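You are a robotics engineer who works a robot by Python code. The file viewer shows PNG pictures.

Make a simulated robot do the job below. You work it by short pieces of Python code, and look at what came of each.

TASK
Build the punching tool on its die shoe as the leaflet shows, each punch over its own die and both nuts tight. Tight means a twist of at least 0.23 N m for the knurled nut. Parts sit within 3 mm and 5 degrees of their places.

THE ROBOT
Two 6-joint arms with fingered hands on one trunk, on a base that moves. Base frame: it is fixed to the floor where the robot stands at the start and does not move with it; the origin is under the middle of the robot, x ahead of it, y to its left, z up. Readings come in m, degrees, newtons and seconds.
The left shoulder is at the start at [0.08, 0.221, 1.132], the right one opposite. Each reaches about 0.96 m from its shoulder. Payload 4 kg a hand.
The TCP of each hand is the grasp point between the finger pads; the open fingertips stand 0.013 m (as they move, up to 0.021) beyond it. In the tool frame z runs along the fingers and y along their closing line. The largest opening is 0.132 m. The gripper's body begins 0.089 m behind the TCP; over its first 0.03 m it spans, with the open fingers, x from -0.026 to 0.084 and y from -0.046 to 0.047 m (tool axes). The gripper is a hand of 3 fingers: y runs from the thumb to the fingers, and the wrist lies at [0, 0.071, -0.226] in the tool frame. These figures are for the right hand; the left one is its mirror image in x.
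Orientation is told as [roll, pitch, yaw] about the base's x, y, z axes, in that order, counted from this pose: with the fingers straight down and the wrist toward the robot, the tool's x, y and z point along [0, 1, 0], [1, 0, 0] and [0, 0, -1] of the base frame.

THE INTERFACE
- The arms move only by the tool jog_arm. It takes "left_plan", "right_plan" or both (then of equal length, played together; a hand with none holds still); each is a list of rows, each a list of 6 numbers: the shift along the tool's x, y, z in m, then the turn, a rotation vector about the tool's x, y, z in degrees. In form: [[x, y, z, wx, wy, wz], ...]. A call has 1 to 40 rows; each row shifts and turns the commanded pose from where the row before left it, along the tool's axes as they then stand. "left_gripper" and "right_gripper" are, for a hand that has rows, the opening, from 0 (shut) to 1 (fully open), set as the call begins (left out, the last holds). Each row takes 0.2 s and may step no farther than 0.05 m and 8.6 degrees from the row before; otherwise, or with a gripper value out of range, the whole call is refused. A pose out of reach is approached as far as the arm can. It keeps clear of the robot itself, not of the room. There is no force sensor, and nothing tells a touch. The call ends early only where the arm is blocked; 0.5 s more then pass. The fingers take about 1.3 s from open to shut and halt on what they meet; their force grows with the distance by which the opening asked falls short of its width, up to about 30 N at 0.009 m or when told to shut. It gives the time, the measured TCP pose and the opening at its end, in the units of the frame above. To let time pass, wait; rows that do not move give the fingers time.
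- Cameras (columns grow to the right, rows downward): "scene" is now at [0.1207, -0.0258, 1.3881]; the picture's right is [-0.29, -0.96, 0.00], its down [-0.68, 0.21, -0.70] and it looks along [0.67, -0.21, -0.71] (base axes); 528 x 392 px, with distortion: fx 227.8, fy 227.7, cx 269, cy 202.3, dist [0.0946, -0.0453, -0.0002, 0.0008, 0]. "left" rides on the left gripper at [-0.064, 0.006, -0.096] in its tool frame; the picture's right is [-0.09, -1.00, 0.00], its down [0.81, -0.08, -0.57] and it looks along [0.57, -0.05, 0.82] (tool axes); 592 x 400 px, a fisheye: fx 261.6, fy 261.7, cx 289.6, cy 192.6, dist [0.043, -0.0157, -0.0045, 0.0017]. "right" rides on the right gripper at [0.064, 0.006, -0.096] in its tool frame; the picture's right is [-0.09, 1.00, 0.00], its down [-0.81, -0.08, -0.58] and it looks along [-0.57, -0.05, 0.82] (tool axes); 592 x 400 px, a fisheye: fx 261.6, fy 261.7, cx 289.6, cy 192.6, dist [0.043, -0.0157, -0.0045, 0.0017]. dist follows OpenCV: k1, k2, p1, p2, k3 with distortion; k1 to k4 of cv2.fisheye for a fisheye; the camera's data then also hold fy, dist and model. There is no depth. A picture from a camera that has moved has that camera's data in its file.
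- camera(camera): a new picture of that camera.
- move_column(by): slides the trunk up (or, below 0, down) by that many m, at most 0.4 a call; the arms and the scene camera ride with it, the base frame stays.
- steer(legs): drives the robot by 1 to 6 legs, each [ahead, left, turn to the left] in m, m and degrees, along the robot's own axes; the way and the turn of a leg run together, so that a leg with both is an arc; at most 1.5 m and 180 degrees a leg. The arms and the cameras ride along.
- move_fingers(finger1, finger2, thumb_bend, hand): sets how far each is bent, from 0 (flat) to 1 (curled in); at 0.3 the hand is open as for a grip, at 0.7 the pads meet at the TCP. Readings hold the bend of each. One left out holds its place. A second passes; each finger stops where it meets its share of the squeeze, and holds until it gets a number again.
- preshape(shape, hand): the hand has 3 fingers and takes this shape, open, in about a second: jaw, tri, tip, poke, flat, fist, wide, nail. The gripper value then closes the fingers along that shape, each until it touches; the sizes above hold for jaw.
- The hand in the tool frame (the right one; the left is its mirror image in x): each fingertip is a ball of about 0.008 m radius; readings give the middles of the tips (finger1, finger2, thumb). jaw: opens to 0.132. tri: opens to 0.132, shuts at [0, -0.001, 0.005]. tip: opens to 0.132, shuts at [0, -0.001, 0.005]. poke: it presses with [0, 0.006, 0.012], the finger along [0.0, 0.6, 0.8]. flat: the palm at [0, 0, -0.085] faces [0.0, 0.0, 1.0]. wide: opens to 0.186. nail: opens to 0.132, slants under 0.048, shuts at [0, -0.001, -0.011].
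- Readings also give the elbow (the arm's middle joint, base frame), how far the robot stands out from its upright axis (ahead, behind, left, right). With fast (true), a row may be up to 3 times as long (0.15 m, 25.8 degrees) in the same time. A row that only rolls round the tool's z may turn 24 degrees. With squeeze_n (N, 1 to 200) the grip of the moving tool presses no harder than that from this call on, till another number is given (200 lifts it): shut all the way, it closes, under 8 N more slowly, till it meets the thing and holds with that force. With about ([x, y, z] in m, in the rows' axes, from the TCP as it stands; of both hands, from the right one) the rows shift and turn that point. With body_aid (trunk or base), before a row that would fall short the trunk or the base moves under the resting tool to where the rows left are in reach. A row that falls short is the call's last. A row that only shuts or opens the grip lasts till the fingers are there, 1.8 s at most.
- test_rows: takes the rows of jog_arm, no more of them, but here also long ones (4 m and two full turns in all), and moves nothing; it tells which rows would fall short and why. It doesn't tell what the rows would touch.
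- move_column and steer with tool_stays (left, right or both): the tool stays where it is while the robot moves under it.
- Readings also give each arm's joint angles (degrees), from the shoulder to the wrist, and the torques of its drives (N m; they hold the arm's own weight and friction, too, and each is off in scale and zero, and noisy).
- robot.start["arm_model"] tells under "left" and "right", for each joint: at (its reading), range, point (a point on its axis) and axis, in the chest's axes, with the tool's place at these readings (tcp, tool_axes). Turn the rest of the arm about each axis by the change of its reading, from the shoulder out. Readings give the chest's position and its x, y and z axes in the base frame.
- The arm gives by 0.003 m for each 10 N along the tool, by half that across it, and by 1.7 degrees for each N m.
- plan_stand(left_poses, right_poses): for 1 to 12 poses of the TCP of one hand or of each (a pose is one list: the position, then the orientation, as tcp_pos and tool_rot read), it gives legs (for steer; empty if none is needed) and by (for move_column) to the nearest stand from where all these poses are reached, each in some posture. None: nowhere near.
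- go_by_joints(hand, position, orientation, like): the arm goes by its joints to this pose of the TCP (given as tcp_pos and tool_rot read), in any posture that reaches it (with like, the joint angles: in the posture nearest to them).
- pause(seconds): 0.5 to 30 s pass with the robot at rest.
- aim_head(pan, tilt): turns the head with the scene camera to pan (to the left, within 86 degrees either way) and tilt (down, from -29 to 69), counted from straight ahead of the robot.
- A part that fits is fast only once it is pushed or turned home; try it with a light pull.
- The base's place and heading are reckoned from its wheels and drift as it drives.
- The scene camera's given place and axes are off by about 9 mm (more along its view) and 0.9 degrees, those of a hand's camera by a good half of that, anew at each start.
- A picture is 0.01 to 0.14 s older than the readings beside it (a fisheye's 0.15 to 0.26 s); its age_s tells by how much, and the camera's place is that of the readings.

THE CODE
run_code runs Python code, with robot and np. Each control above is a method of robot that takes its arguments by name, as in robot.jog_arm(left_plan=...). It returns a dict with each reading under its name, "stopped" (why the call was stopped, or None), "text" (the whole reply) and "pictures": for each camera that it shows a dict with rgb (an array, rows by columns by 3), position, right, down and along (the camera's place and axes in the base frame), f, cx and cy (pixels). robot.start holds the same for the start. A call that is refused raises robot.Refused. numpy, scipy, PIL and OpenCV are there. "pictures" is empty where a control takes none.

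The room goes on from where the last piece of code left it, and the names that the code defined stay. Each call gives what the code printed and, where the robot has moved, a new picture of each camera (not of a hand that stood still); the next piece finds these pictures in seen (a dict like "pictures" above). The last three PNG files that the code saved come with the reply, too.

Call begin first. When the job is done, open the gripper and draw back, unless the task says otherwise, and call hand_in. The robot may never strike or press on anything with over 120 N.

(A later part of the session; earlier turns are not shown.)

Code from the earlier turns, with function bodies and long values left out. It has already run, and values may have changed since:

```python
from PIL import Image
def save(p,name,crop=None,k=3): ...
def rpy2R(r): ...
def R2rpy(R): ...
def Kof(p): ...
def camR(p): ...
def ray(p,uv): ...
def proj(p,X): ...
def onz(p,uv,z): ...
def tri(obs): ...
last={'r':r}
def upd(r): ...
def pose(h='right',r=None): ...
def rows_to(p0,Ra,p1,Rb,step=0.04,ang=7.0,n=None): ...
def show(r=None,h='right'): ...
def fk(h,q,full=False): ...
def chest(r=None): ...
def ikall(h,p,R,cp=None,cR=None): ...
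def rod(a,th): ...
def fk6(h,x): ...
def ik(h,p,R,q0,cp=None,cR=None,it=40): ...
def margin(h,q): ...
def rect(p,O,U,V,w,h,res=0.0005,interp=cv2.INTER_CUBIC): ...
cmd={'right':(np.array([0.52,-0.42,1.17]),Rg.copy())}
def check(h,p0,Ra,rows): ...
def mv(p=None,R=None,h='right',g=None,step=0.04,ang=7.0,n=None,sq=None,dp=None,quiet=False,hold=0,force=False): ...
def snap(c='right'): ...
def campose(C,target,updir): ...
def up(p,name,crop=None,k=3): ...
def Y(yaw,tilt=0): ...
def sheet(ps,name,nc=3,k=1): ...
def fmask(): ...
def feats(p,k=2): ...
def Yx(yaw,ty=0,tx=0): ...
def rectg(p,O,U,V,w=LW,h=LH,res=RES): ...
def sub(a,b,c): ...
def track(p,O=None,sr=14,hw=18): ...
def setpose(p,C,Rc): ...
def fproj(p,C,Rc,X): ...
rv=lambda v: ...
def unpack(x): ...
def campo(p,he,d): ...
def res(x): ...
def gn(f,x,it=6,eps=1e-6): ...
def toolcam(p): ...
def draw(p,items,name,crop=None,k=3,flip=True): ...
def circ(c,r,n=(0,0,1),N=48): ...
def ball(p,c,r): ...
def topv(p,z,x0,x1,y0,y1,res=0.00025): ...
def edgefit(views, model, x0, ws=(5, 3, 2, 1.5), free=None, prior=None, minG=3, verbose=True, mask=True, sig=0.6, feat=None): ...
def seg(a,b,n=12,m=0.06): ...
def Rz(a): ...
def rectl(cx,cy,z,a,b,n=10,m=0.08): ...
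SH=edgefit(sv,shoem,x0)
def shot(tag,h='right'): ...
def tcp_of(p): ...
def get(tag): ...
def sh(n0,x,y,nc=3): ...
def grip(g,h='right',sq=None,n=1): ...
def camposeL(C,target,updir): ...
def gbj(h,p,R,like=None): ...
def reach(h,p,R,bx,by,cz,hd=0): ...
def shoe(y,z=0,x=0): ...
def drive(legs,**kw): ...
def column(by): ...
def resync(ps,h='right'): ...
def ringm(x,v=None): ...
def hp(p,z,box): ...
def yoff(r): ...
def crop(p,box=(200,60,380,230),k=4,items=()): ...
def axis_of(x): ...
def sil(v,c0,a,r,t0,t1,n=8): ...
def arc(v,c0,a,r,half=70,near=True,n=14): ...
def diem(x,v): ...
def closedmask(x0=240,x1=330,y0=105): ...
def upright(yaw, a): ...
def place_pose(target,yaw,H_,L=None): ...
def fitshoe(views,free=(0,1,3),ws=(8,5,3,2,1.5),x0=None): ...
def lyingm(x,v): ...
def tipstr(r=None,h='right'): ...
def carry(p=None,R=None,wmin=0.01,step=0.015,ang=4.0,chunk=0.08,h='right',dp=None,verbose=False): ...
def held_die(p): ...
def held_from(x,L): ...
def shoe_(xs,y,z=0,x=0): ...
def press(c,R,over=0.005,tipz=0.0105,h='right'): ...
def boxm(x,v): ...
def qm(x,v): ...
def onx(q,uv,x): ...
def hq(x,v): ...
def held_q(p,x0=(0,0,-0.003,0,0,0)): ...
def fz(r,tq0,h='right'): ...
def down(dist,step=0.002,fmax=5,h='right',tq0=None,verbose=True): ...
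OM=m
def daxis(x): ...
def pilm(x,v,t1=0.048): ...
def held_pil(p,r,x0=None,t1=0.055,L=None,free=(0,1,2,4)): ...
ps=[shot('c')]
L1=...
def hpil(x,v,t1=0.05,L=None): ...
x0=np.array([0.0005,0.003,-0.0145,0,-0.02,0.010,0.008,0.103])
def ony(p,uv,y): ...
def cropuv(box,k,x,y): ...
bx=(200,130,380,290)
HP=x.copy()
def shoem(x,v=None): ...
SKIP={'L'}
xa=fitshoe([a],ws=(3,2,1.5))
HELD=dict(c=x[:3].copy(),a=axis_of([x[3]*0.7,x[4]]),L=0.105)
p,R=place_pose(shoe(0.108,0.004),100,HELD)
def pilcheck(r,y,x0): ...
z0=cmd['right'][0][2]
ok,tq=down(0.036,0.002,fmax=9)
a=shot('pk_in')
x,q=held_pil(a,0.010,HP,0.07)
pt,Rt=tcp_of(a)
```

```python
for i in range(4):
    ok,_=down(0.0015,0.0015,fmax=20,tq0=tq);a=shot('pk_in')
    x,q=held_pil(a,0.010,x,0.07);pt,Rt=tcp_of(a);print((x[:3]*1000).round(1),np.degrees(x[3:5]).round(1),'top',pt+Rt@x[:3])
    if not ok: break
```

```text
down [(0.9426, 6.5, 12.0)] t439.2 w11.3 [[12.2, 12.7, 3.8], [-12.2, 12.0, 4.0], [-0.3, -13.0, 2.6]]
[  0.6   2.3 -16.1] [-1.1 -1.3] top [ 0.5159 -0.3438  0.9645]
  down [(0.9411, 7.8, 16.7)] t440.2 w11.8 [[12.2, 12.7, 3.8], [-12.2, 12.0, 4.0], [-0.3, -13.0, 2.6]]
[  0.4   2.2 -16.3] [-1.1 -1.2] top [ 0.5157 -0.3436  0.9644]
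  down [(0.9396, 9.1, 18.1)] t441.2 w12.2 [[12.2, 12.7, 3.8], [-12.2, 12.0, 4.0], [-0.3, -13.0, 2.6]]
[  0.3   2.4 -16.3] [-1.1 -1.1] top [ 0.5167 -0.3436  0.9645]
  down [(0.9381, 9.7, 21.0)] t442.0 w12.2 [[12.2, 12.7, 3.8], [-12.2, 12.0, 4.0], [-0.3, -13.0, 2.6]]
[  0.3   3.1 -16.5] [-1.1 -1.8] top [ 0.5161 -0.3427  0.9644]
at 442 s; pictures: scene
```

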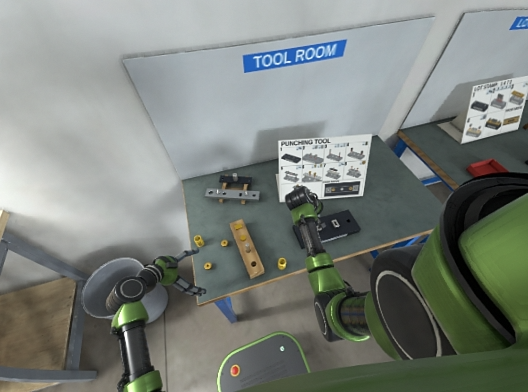

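```python
mv(dp=[0,0,0.009],step=0.003);grip(0.14);grip(0.3);mv(dp=[0,0,0.07],step=0.015);a=shot('pk_done');a['mask']=OM
x=edgefit([a],lambda x,v:pilm(x,v,0.075),np.r_[shoe(0.108,0.084),0,0,0.010,0.008],ws=(3,2,1.5),free=[0,1]);print((x[:3]-shoe(0.108))*1000)
R=Y(125);c=np.array([0.5125,-0.0845,0.9485])-R[:,1]*yoff(0.008)
mv(c+[0,0,0.07],R,g=0.26);mv(c+[0,0,0.025],R,step=0.015);b=shot('pn');b['mask']=OM
PN=edgefit([b],pilm,np.r_[0.5125,-0.0845,0.9605,0,0,0.008,0.006],ws=(4,3,2,1.5),free=[0,1]);print(PN)
c=np.array([PN[0],PN[1],0.9485])-R[:,1]*yoff(0.008);mv(c,R,step=0.008);ps=[shot('pre')]
x,q=held_pil(ps[0],0.008);print((x[:3]*1000).round(1),np.degrees(x[3:5]).round(1))
Image.fromarray(np.hstack([crop(a,(200,50,370,230),4),crop(q,(200,70,370,250),4,[(l,(255,0,0)) for l in hpil(x,q)])])).save('a.png')
```

```text
at [ 0.5156 -0.345   0.9479] [  0.5  -1.4 100.3] err mm [-0.   0.6  0.8] deg [ 0.1 -0.   0.3] w 0.0119 q [9.0, 2.0, 94.0, -37.0, -84.0, -109.0] cz 1.549
at [ 0.515  -0.3437  1.0174] [  0.5  -1.4 100.3] err mm [-0.6  1.9  0.3] deg [ 0.1 -0.   0.3] w 0.0396 q [9.0, 3.0, 104.0, -36.0, -93.0, -116.0] cz 1.55
edgefit n 41 med|r| 0.23
[ 0.5287  0.5576 84.    ]
at [ 0.5132 -0.0836  1.0175] [  0.1   0.1 124.8] err mm [-0.5  2.6 -1. ] deg [-0.1  0.  -0.2] w 0.0352 q [-28.0, 5.0, 103.0, -40.0, -99.0, -106.0] cz 1.5491
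at [ 0.5134 -0.0836  0.972 ] [ -0.2  -0.1 125.1] err mm [-0.3  2.6 -1.5] deg [ 0.2 -0.1  0.1] w 0.0352 q [-28.0, 4.0, 96.0, -40.0, -93.0, -102.0] cz 1.5491
edgefit n 50 med|r| 0.22
[ 0.5124 -0.0846  0.9605  0.      0.      0.008   0.006 ]
at [ 0.5133 -0.087   0.9486] [ -0.2  -0.1 125.1] err mm [-0.3 -0.6  0.1] deg [ 0.2 -0.1  0.1] w 0.0352 q [-28.0, 4.0, 92.0, -40.0, -90.0, -99.0] cz 1.5491
[  0.9   1.1 -13.6] [0.  0.1]
at 453 s; pictures: scene, right, a.png
```

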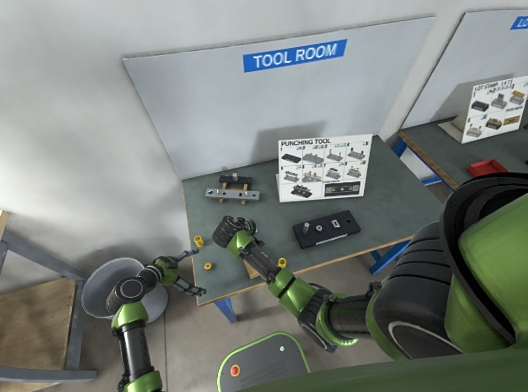

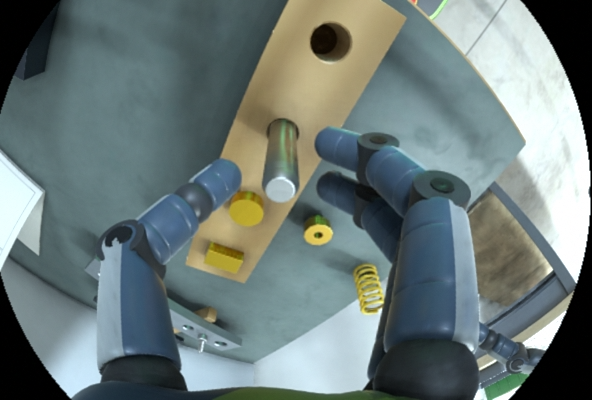

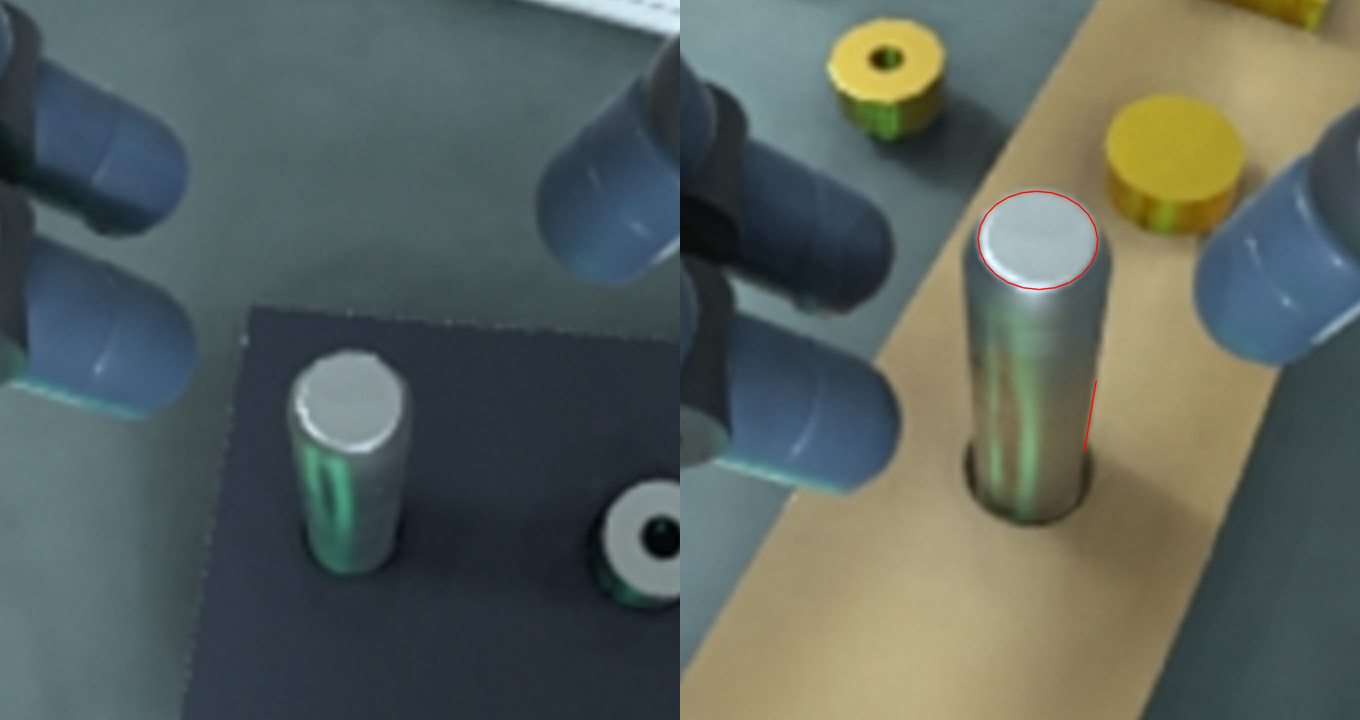

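```python
mv(dp=-R[:,1]*0.0010)
tq0=np.array(upd(robot.pause(seconds=0.5))['right_joint torques'])
grip(0,sq=18);print(tipstr());ps=[shot('c')]
mv(dp=[0,0,0.008],step=0.004);upd(robot.pause(seconds=3));print(tipstr(),fz(last['r'],tq0));ps.append(shot('h'))
x0=np.array([0.0005,0.003,-0.014,0,-0.02,0.008,0.006,0.103])
x,q=held_pil(ps[-1],0.008,x0);print((x[:3]*1000).round(1),np.degrees(x[3:5]).round(1))
if x[2]<-0.009 and abs(x[4])<0.06:
    for i in range(4):
        r=mv(dp=[0,0,0.012],step=0.004,quiet=True);print(tipstr(),round(fz(r,tq0),1))
    ps.append(shot('out'));L1=shot('L1','left');draw(L1,[],'b.png',(230,130,410,290),6)
ims=[]
for p in ps:
    fo=p['tag']=='out'
    x,q=held_pil(p,0.008,x0,*((0.098,True,(0,1,2,3,4)) if fo else ()));print((x[:3]*1000).round(1),np.degrees(x[3:5]).round(1));ims.append(crop(q,(220,80,350,230),4,[(l,(255,0,0)) for l in hpil(x,q,*((0.098,True) if fo else ()))]))
Image.fromarray(np.hstack(ims)).save('a.png')
```

```text
at [ 0.5136 -0.0858  0.9484] [ -0.2  -0.1 125.1] err mm [-0.6  1.4 -0.1] deg [ 0.2 -0.1  0.1] w 0.0352 q [-28.0, 4.0, 92.0, -40.0, -90.0, -99.0] cz 1.5491
t455.9 w7.1 [[12.1, 11.1, 5.3], [-12.0, 7.7, 4.8], [-1.3, -11.4, 3.3]]
at [ 0.5156 -0.0862  0.957 ] [ -0.2  -0.1 125.1] err mm [1.4 1.  0.5] deg [ 0.2 -0.1  0.1] w 0.0077 q [-28.0, 4.0, 93.0, -40.0, -91.0, -100.0] cz 1.5491
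t460.6 w7.1 [[12.1, 11.1, 5.3], [-11.5, 6.6, 3.7], [-1.3, -11.4, 3.3]] -2.529833216096385
[  1.9   2.7 -14.4] [ 0.  -0.7]
t462.3 w7.2 [[12.6, 11.2, 3.9], [-11.5, 6.6, 3.7], [-1.3, -11.4, 3.3]] -1.9
t463.6 w7.2 [[12.6, 11.2, 3.9], [-11.5, 6.6, 3.7], [-1.3, -11.4, 3.3]] -3.1
t464.8 w7.2 [[12.6, 11.2, 3.9], [-11.5, 6.6, 3.7], [-1.3, -11.4, 3.3]] -2.8
t465.7 w6.8 [[12.6, 11.2, 3.9], [-12.7, 6.8, 4.6], [-1.3, -11.4, 3.3]] -3.6
[  1.8   2.7 -14.2] [ 0.  -0.8]
[  1.9   2.7 -14.4] [ 0.  -0.7]
[  1.6   3.  -14.1] [-0.3 -1.9]
at 467 s; pictures: scene, right, b.png, a.png
```

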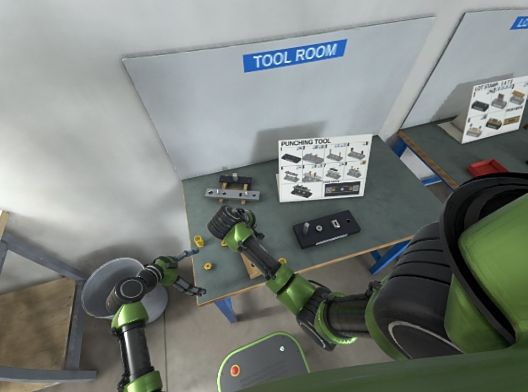

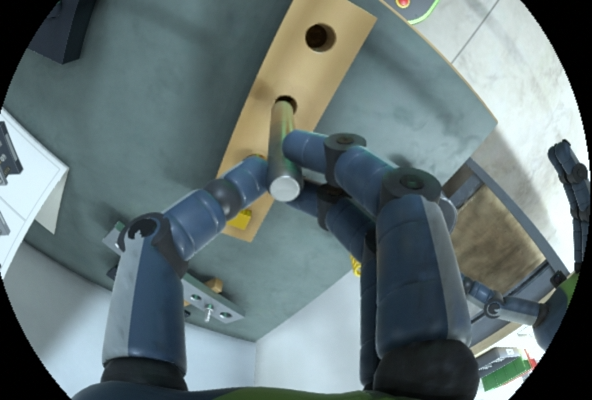

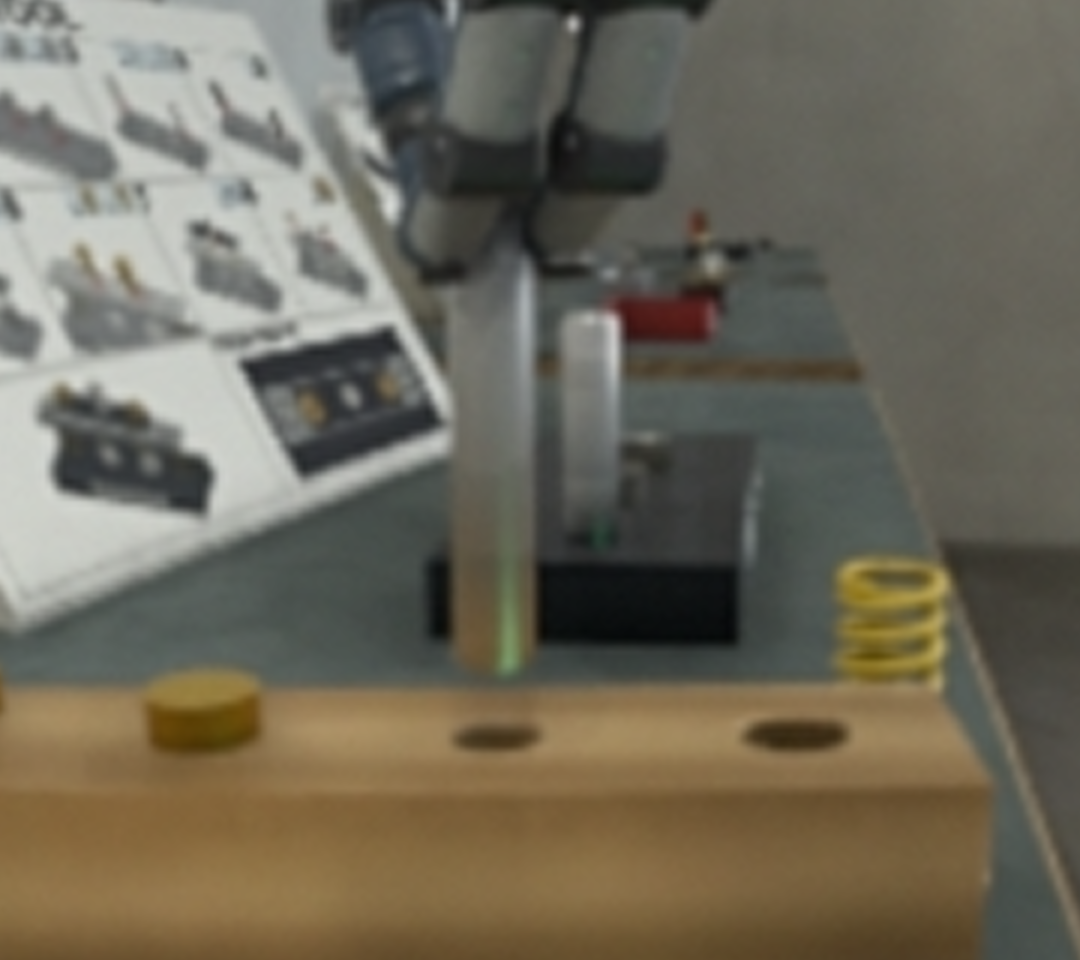

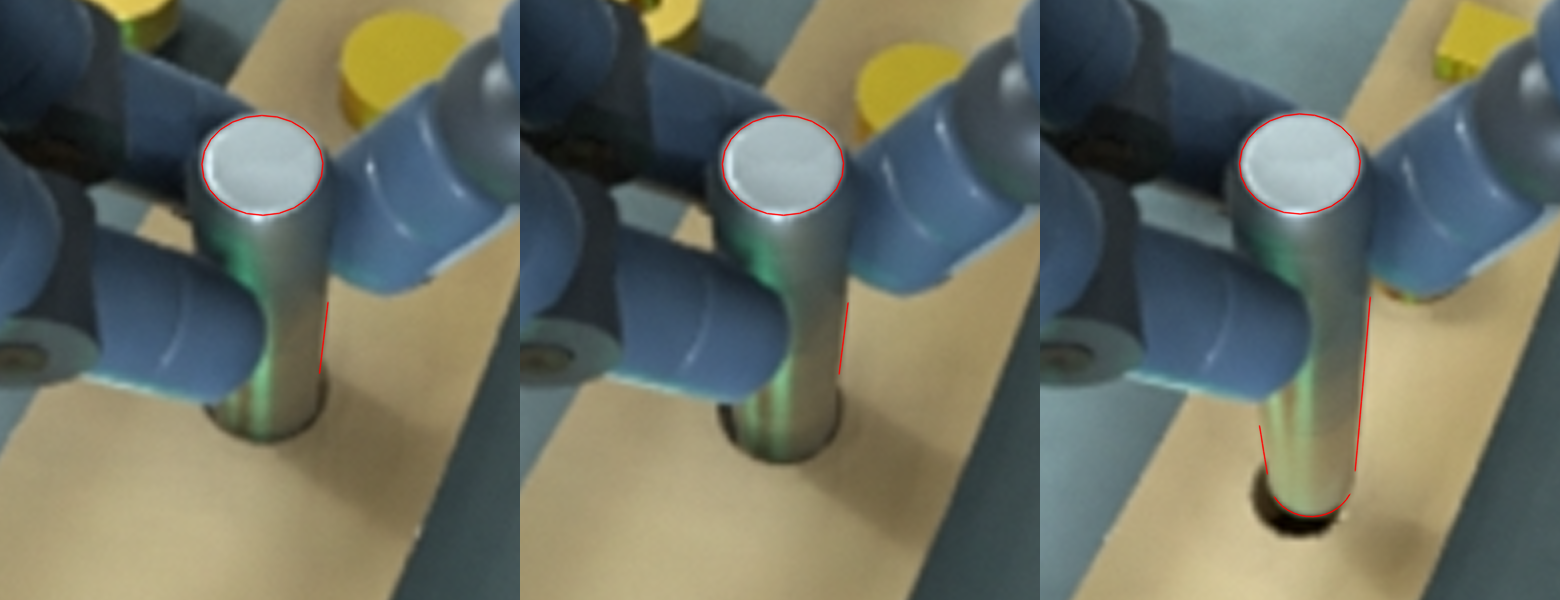

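```python
mv(dp=R[:,1]*0.0022)
ok,tq=down(0.024,0.003,fmax=6)
if ok:
    mv(dp=-R[:,1]*0.0012);ok,tq=down(0.032,0.004,fmax=6,tq0=tq)
    grip(0.11);grip(0.26);mv(dp=[0,0,0.9485-cmd['right'][0][2]])
    a=shot('pre');x,q=held_pil(a,0.008);print((x[:3]*1000).round(1),np.degrees(x[3:5]).round(1))
    # the tips show where the centre line lies: close to just short of touching
    mv(dp=R[:,0]*(x[0]+0.0003)+R[:,1]*(x[1]-0.0028));grip(0.15);a=shot('pre');x,q=held_pil(a,0.008);print((x[:3]*1000).round(1),np.degrees(x[3:5]).round(1),tipstr())
    draw(q,[(l,(255,0,0)) for l in hpil(x,q)],'a.png',(200,70,370,250),5)
```

```text
at [ 0.513  -0.0846  1.0048] [ -0.2  -0.1 125.1] err mm [0.1 0.8 0.3] deg [ 0.2 -0.1  0.1] w 0.0068 q [-28.0, 4.0, 101.0, -40.0, -97.0, -105.0] cz 1.5491
  down [(1.0015, 1.4, 1.3), (0.9985, 0.9, -0.0), (0.9955, 0.5, 1.2), (0.9925, 0.6, 1.3), (0.9895, 0.8, 1.0), (0.9865, 0.0, -0.4), (0.9835, 2.0, 1.5), (0.9805, 0.0, -0.2)] t472.8 w6.7 [[12.6, 11.2, 3.9], [-12.7, 6.8, 4.6], [-1.3, -11.4, 3.3]]
at [ 0.5133 -0.0846  0.981 ] [ -0.2  -0.1 125.1] err mm [-0.3  1.8  0.5] deg [ 0.2 -0.1  0.1] w 0.0067 q [-28.0, 4.0, 97.0, -40.0, -94.0, -102.0] cz 1.5491
  down [(0.9765, 1.0, 1.1), (0.9725, 1.0, 1.4), (0.9685, 0.4, 0.5), (0.9645, -0.4, 1.7), (0.9605, 0.7, 0.1), (0.9565, 0.9, 1.5), (0.9525, 0.4, 1.6), (0.9485, 0.8, -0.1)] t478.1 w6.8 [[12.6, 11.2, 3.9], [-12.7, 6.8, 4.6], [-1.3, -11.4, 3.3]]
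at [ 0.5135 -0.0858  0.9499] [ -0.2  -0.1 125.1] err mm [-0.1  0.6  1.4] deg [ 0.2 -0.1  0.1] w 0.0341 q [-28.0, 4.0, 92.0, -40.0, -90.0, -99.0] cz 1.5491
[  1.3   0.3 -12.3] [0.  0.1]
at [ 0.5145 -0.0892  0.9497] [ -0.2  -0.1 125.1] err mm [0.8 0.2 1.2] deg [ 0.2 -0.1  0.1] w 0.0338 q [-27.0, 4.0, 92.0, -40.0, -90.0, -100.0] cz 1.5491
[ -0.2   3.4 -12.9] [ 0.  -0.2] t483.6 w20.6 [[12.3, 18.6, 4.8], [-11.8, 18.4, 4.6], [0.1, -18.4, 4.6]]
at 484 s; pictures: scene, right, a.png
```

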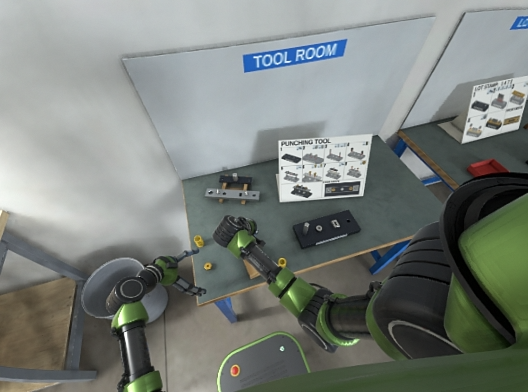

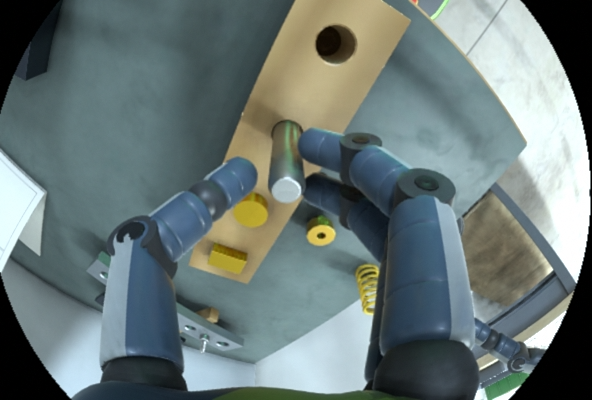

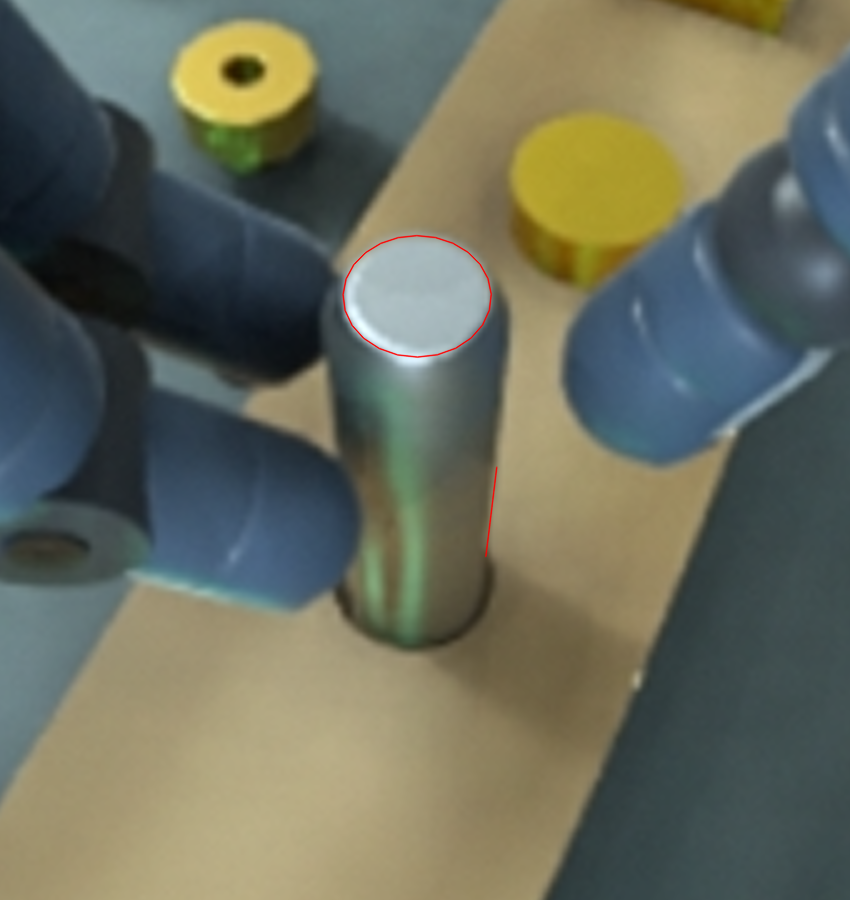

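```python
grip(0,sq=18);print(tipstr());ps=[shot('c')]
mv(dp=[0,0,0.008],step=0.004);upd(robot.pause(seconds=2));print(tipstr());ps.append(shot('h'))
x,q=held_pil(ps[-1],0.008,x0);print((x[:3]*1000).round(1),np.degrees(x[3:5]).round(1))
t=ps[-1]['tips']
if x[2]<-0.009 and abs(t[0,1]-t[1,1])<0.003:
    for i in range(4):
        r=mv(dp=[0,0,0.012],step=0.004,quiet=True);print(tipstr(),round(fz(r,tq0),1))
    ps.append(shot('out'))
ims=[]
for p in ps:
    fo=p['tag']=='out'
    x,q=held_pil(p,0.008,x0,*((0.098,True,(0,1,2,3,4)) if fo else ()));print((x[:3]*1000).round(1),np.degrees(x[3:5]).round(1));ims.append(crop(q,(220,80,350,230),4,[(l,(255,0,0)) for l in hpil(x,q,*((0.098,True) if fo else ()))]))
Image.fromarray(np.hstack(ims)).save('a.png')
```

```text
t484.8 w9.5 [[11.5, 7.8, 3.9], [-11.8, 11.4, 5.9], [-0.2, -11.7, 1.6]]
at [ 0.5139 -0.0873  0.9571] [ -0.2  -0.1 125.1] err mm [0.2 2.1 0.6] deg [ 0.2 -0.1  0.1] w 0.0096 q [-27.0, 4.0, 94.0, -40.0, -91.0, -100.0] cz 1.5491
t488.5 w9.6 [[11.5, 7.8, 3.9], [-11.8, 11.4, 5.9], [-0.2, -11.7, 1.6]]
[  0.    3.1 -14.8] [ 0.  -0.4]
[  0.3   3.  -14.9] [0.  0.1]
[  0.    3.1 -14.8] [ 0.  -0.4]
at 489 s; pictures: scene, right, a.png
```

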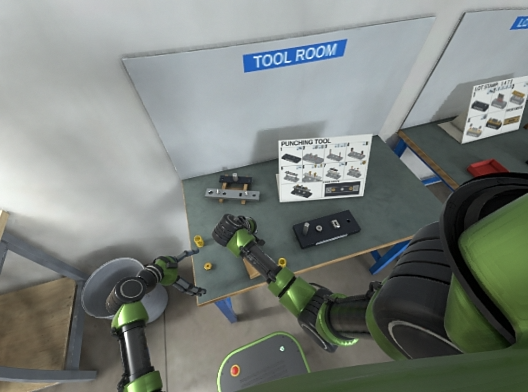

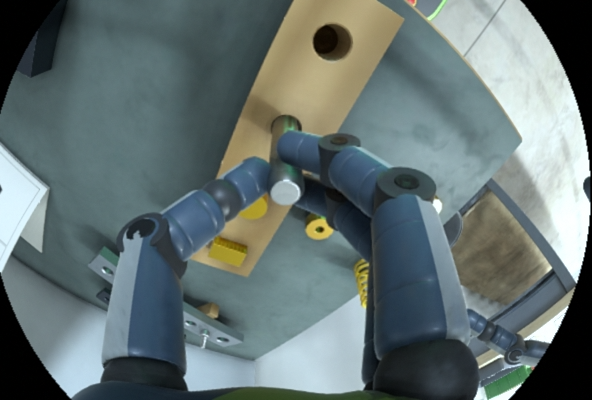

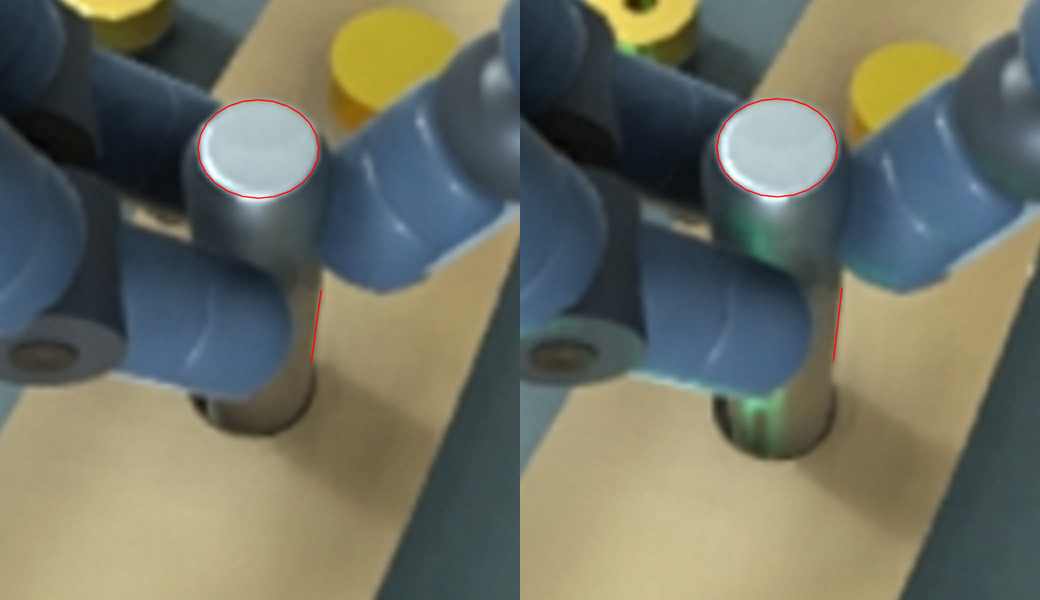

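```python
for i in range(4):
    r=mv(dp=[0,0,0.012],step=0.004,quiet=True);print(tipstr())
a=shot('out');x,q=held_pil(a,0.008,x0,0.098,True,(0,1,2,3,4));print((x[:3]*1000).round(1),np.degrees(x[3:5]).round(1))
HP=x.copy();HELD=dict(c=x[:3].copy(),a=axis_of([x[3]*0.7,x[4]]),L=0.105)
z=cmd['right'][0][2]+0.006
carry([0.54,-0.14,z],Y(120),step=0.01,wmin=0.003);carry([0.59,-0.30,z],Y(105),step=0.01,wmin=0.003);carry([0.585,-0.50,z],Y(92),step=0.01,wmin=0.003)
p,R=place_pose(shoe(-0.108,0.03),88,HELD);carry(p,R,step=0.01,wmin=0.003)
SKIP={'L','R'}
a=shot('pn_hi');a['mask']=closedmask(y0=90);xa=fitshoe([a],ws=(4,3,2,1.5));SH[:2]=xa[:2];SH[3]=xa[3]
x,q=held_pil(a,0.008,HP,0.098,True,(0,1,2,3,4));print((x[:3]*1000).round(1),np.degrees(x[3:5]).round(1))
HELD=dict(c=x[:3].copy(),a=axis_of([x[3]*0.7,x[4]]),L=0.105)
p,R=place_pose(shoe(-0.108,0.004),88,HELD);carry(p,R,step=0.008,wmin=0.003)
d=pilcheck(0.008,-0.108,HP)
```

```text
t490.2 w8.9 [[11.5, 7.8, 3.9], [-12.0, 10.3, 4.5], [0.2, -10.4, 3.5]]
t491.4 w8.9 [[11.5, 7.8, 3.9], [-12.0, 10.3, 4.5], [0.2, -10.4, 3.5]]
t492.7 w8.9 [[11.5, 7.8, 3.9], [-12.0, 10.3, 4.5], [0.2, -10.4, 3.5]]
t493.8 w8.8 [[11.5, 7.8, 3.9], [-12.0, 10.3, 4.5], [0.2, -10.4, 3.5]]
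[  0.9   3.3 -15.7] [ 0.9 -0.8]
at [ 0.5396 -0.1399  1.0107] [ -0.2  -0.1 120.4] err mm [-0.4  0.1  0.2] deg [ 0.2 -0.1  0.4] w 0.009 q [-20.0, 6.0, 100.0, -39.0, -96.0, -108.0] cz 1.5494
   t495.9 w9.0 [[11.5, 7.8, 3.9], [-11.9, 10.1, 4.4], [0.2, -10.4, 3.5]]
at [ 0.5907 -0.299   1.0113] [ -0.2  -0.1 105.1] err mm [0.7 1.  0.8] deg [ 0.1 -0.2  0.1] w 0.0091 q [2.0, 12.0, 92.0, -38.0, -90.0, -112.0] cz 1.5494
   t501.2 w9.1 [[11.5, 7.8, 3.9], [-11.9, 10.1, 4.4], [0.2, -10.4, 3.5]]
at [ 0.5844 -0.4988  1.0092] [-0.1  0.1 92. ] err mm [-0.6  1.2 -1.3] deg [-0.1 -0.1  0. ] w 0.0086 q [24.0, 21.0, 80.0, -36.0, -82.0, -117.0] cz 1.55
   t507.7 w8.6 [[11.5, 7.8, 3.9], [-11.9, 10.1, 4.4], [0.2, -10.4, 3.5]]
at [ 0.5088 -0.5614  1.0006] [-0.5 -1.1 88. ] err mm [1.9 0.8 0.6] deg [ 0.3  0.1 -0. ] w 0.0087 q [35.0, 16.0, 86.0, -32.0, -79.0, -123.0] cz 1.55
   t511.1 w8.7 [[11.5, 7.8, 3.9], [-11.7, 11.0, 3.8], [-0.4, -10.8, 1.7]]
edgefit n 81 med|r| 0.16
shoe [ 0.5115 -0.4506  0.8807 -2.2589]
[  1.    3.6 -15.7] [-1.2 -2. ]
at [ 0.5076 -0.561   0.9743] [ 0.8 -2.1 88. ] err mm [-0.3  0.7  0.5] deg [ 0.1 -0.1  0. ] w 0.0087 q [35.0, 16.0, 80.0, -32.0, -77.0, -121.0] cz 1.55
   t512.8 w8.7 [[11.5, 7.8, 3.9], [-11.7, 11.0, 3.8], [-0.4, -10.8, 1.7]]
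edgefit n 80 med|r| 0.18
shoe [ 0.5099 -0.4508  0.8807 -2.2635]
[  1.    3.7 -15.7] [-1.2 -2.2]
bottom - hole [2.4112 1.0124 4.22  ] axis [ 0.0064 -0.0019 -1.    ]
at 513 s; pictures: scene, right, a.png
```

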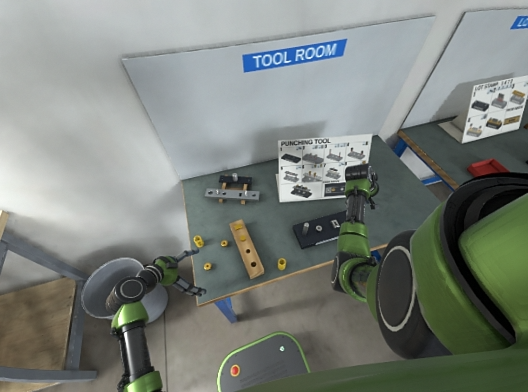

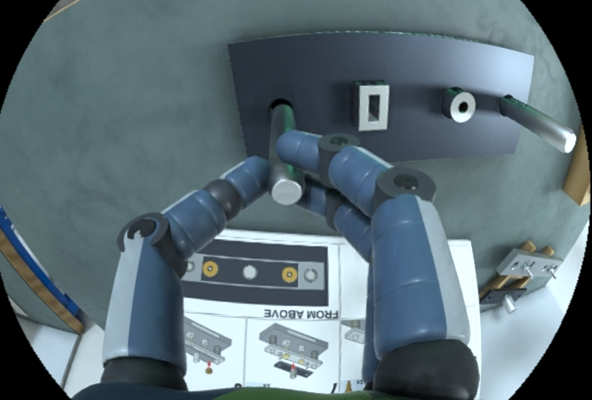

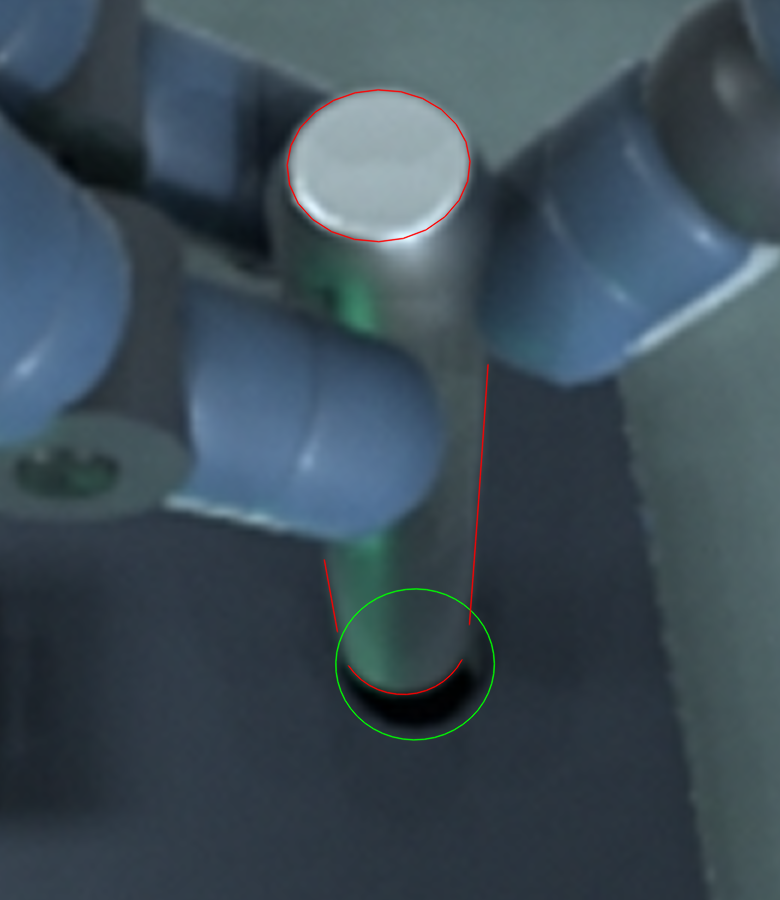

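```python
mv(dp=[-0.0018,-0.001,0]);d=pilcheck(0.008,-0.108,HP)
if np.hypot(d[0],d[1])<0.0016:
    z0=cmd['right'][0][2]
    ok,tq=down(0.034,0.002,fmax=12);print(ok,'travel',z0-cmd['right'][0][2]);a=shot('pn_in')
    x,q=held_pil(a,0.008,HP,0.07);pt,Rt=tcp_of(a);print((x[:3]*1000).round(1),np.degrees(x[3:5]).round(1),'top',pt+Rt@x[:3])
    draw(a,[],'b.png',(200,70,370,230),5)
```

```text
at [ 0.5066 -0.5616  0.9744] [ 0.9 -2.1 88. ] err mm [0.5 1.1 0.6] deg [0.1 0.  0. ] w 0.0087 q [35.0, 16.0, 80.0, -32.0, -77.0, -121.0] cz 1.55
edgefit n 74 med|r| 0.31
shoe [ 0.5102 -0.4505  0.8807 -2.1399]
[  1.    3.7 -15.7] [-1.3 -2.2]
bottom - hole [ 0.2553 -0.6313  4.5252] axis [ 0.0062 -0.0019 -1.    ]
  down [(0.9718, 0.7, 0.1), (0.9698, 0.2, -0.5), (0.9678, 0.8, 0.5), (0.9658, 0.5, 1.0), (0.9638, 1.1, 0.3), (0.9618, 0.1, -0.4), (0.9598, -1.0, 0.8), (0.9578, 0.6, -0.1), (0.9558, -0.9, -0.6), (0.9538, -0.2, 0.7), (0.9518, 0.9, 1.6), (0.9498, 1.4, 1.4), (0.9478, 3.3, 3.4), (0.9458, 4.9, 7.2), (0.9438, 6.3, 11.0), (0.9418, 7.9, 14.7)] t524.1 w9.6 [[11.5, 7.8, 3.9], [-11.7, 11.0, 3.8], [0.2, -9.4, 1.4]]
False travel 0.03200000000000003
[  1.7   4.  -17.7] [ 0.9 -1.3] top [ 0.5054 -0.5587  0.9678]
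at 525 s; pictures: scene, right, a.png, b.png
```

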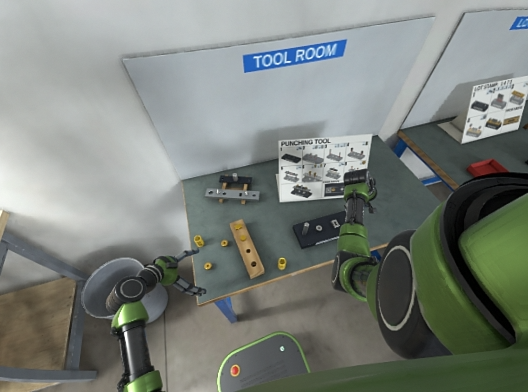

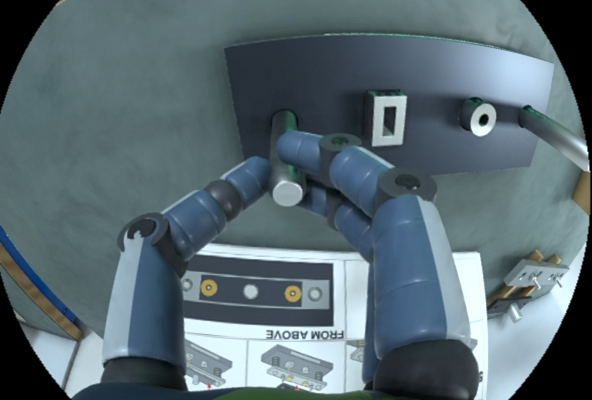

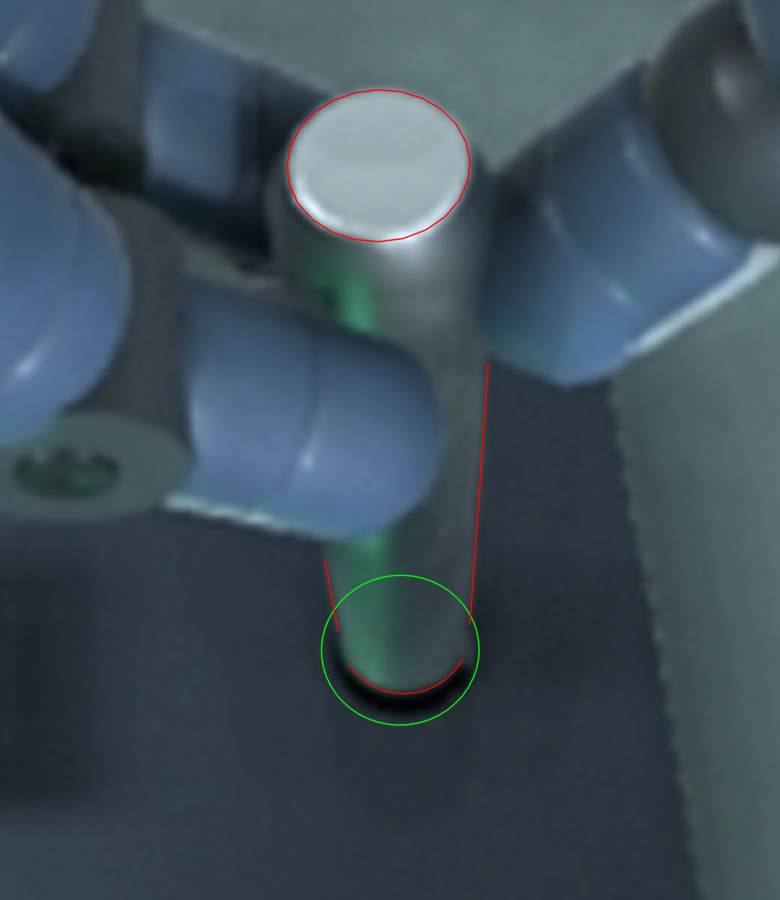

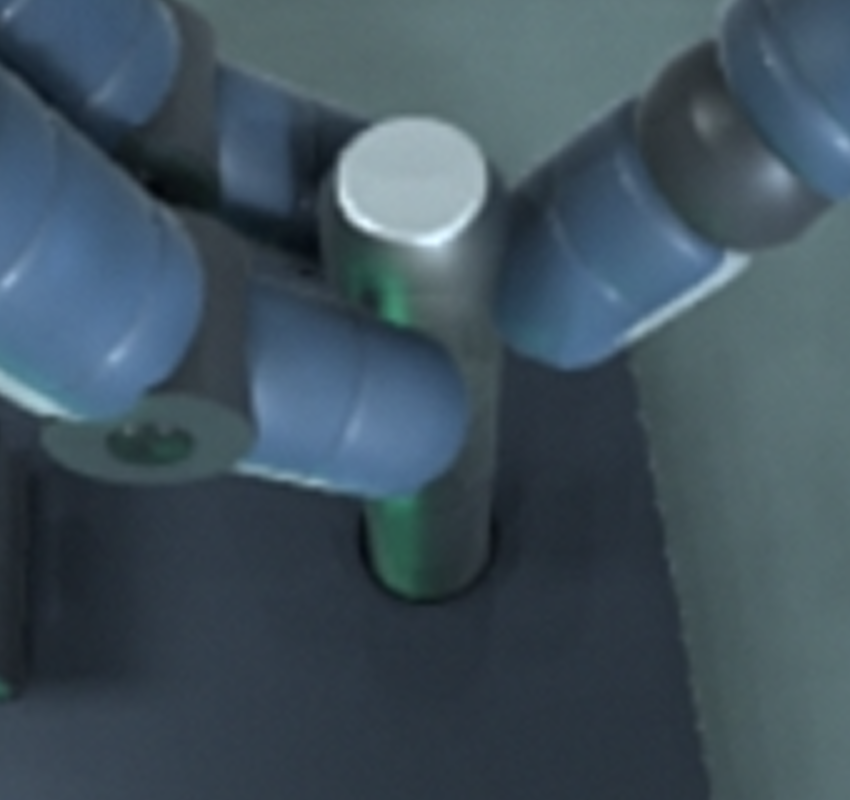

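```python
mv(dp=[0,0,0.008],step=0.003);grip(0.11);grip(0.28);mv(dp=[0,0,0.05],step=0.015)
def press2(c,R,fmax=30,tipz=0.0105,maxd=0.022):
    c=np.array(c,float)
    mv(c+[0,0,tipz+0.015],R,g=0.0,sq=20,hold=4,quiet=True);mv(c+[0,0,tipz+0.005],R,step=0.004,quiet=True)
    ok,tq=down(maxd,0.002,fmax=fmax);a=shot('press');mv(c+[0,0,tipz+0.03],R,step=0.005,quiet=True);return a
a=press2(shoe(-0.108,0.0845),Y(88));mv(shoe(0.108,0.125),Y(95));b=press2(shoe(0.108,0.0845),Y(95))
mv(shoe(0.0,0.13,-0.03),Y(88,-30),g=0.5);c1=shot('side');mv(shoe(0.0,0.16,0.0),Y(88,10));c2=shot('top')
for v in (c1,c2): v['mask']=OM
xs=fitshoe([c1,c2],ws=(4,3,2,1.5))
for y,r_ in ((0.108,0.010),(-0.108,0.008)):
    x=edgefit([c1,c2],lambda x,v:pilm(x,v,0.075),np.r_[shoe(y,0.0845),0,0,r_,r_-0.002],ws=(4,3,2,1.5),free=[0,1,2,3,4]);print((x[:3]-shoe_(xs,y))*1000,np.degrees(x[3:5]))
Image.fromarray(np.hstack([crop(v,(200,70,370,230),4) for v in (a,b)])).save('a.png');sheet([c1,c2],'b.png',2,1.4)
```

```text
at [ 0.5066 -0.5623  0.9496] [ 0.9 -2.3 87.9] err mm [ 0.5  0.4 -0.2] deg [ 0.3  0.  -0.1] w 0.0095 q [35.0, 16.0, 76.0, -33.0, -73.0, -119.0] cz 1.5484
at [ 0.5058 -0.5632  0.9999] [ 0.8 -2.1 88. ] err mm [-0.3 -0.5  0.1] deg [ 0.1 -0.1  0. ] w 0.0353 q [35.0, 16.0, 85.0, -32.0, -80.0, -124.0] cz 1.5486
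  down [(0.9787, 0.3, 0.0), (0.9767, -0.4, -0.8), (0.9747, 0.6, -0.3), (0.9727, 2.2, 3.6), (0.9707, 3.2, 6.5), (0.9687, 6.6, 9.2), (0.9667, 8.5, 14.5), (0.9647, 10.3, 17.7), (0.9627, 10.7, 20.7), (0.9607, 12.6, 24.7), (0.9587, 14.4, 26.7)] t538.6 w0.0 [[11.6, 2.8, 2.7], [-12.2, 1.3, 4.0], [-0.7, -0.1, 0.8]]
at [ 0.515  -0.3421  1.0077] [ 0.   0.  95.2] err mm [-0.7  0.6  2. ] deg [0.  0.  0.2] w 0.0 q [8.0, 3.0, 102.0, -39.0, -94.0, -110.0] cz 1.5501
  down [(0.9787, 1.2, 0.8), (0.9767, 1.0, 0.7), (0.9747, 1.6, 0.9), (0.9727, 2.8, 2.0), (0.9707, 4.3, 6.7), (0.9687, 5.2, 9.7), (0.9667, 7.1, 14.6), (0.9647, 8.9, 19.7), (0.9627, 10.8, 22.9), (0.9607, 12.7, 26.1), (0.9587, 14.5, 28.2)] t552.2 w0.0 [[11.6, 2.8, 2.7], [-11.8, 0.7, 3.3], [-0.7, -0.1, 0.8]]
at [ 0.4805 -0.4497  1.011 ] [-29.9  -0.1  88.2] err mm [-1.  -0.2  0.3] deg [0.1 0.1 0.2] w 0.0663 q [31.0, -12.0, 114.0, -26.0, -60.0, -104.0] cz 1.5489
at [ 0.5127 -0.4507  1.0418] [ 9.8 -0.1 88.2] err mm [ 1.2 -0.1  1.1] deg [ 0.1 -0.2  0.2] w 0.0663 q [20.0, 14.0, 94.0, -41.0, -99.0, -122.0] cz 1.5506
edgefit n 204 med|r| 0.28
shoe [ 0.5108 -0.4514  0.8807 -2.1015]
edgefit n 19 med|r| 0.22
[  4.8591   6.3899 100.1792] [ 1.7126 -2.884 ]
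edgefit n 91 med|r| 0.33
[ 0.1464  0.4624 82.188 ] [ 1.2456 -2.7261]
at 560 s; pictures: scene, right, a.png, b.png
```

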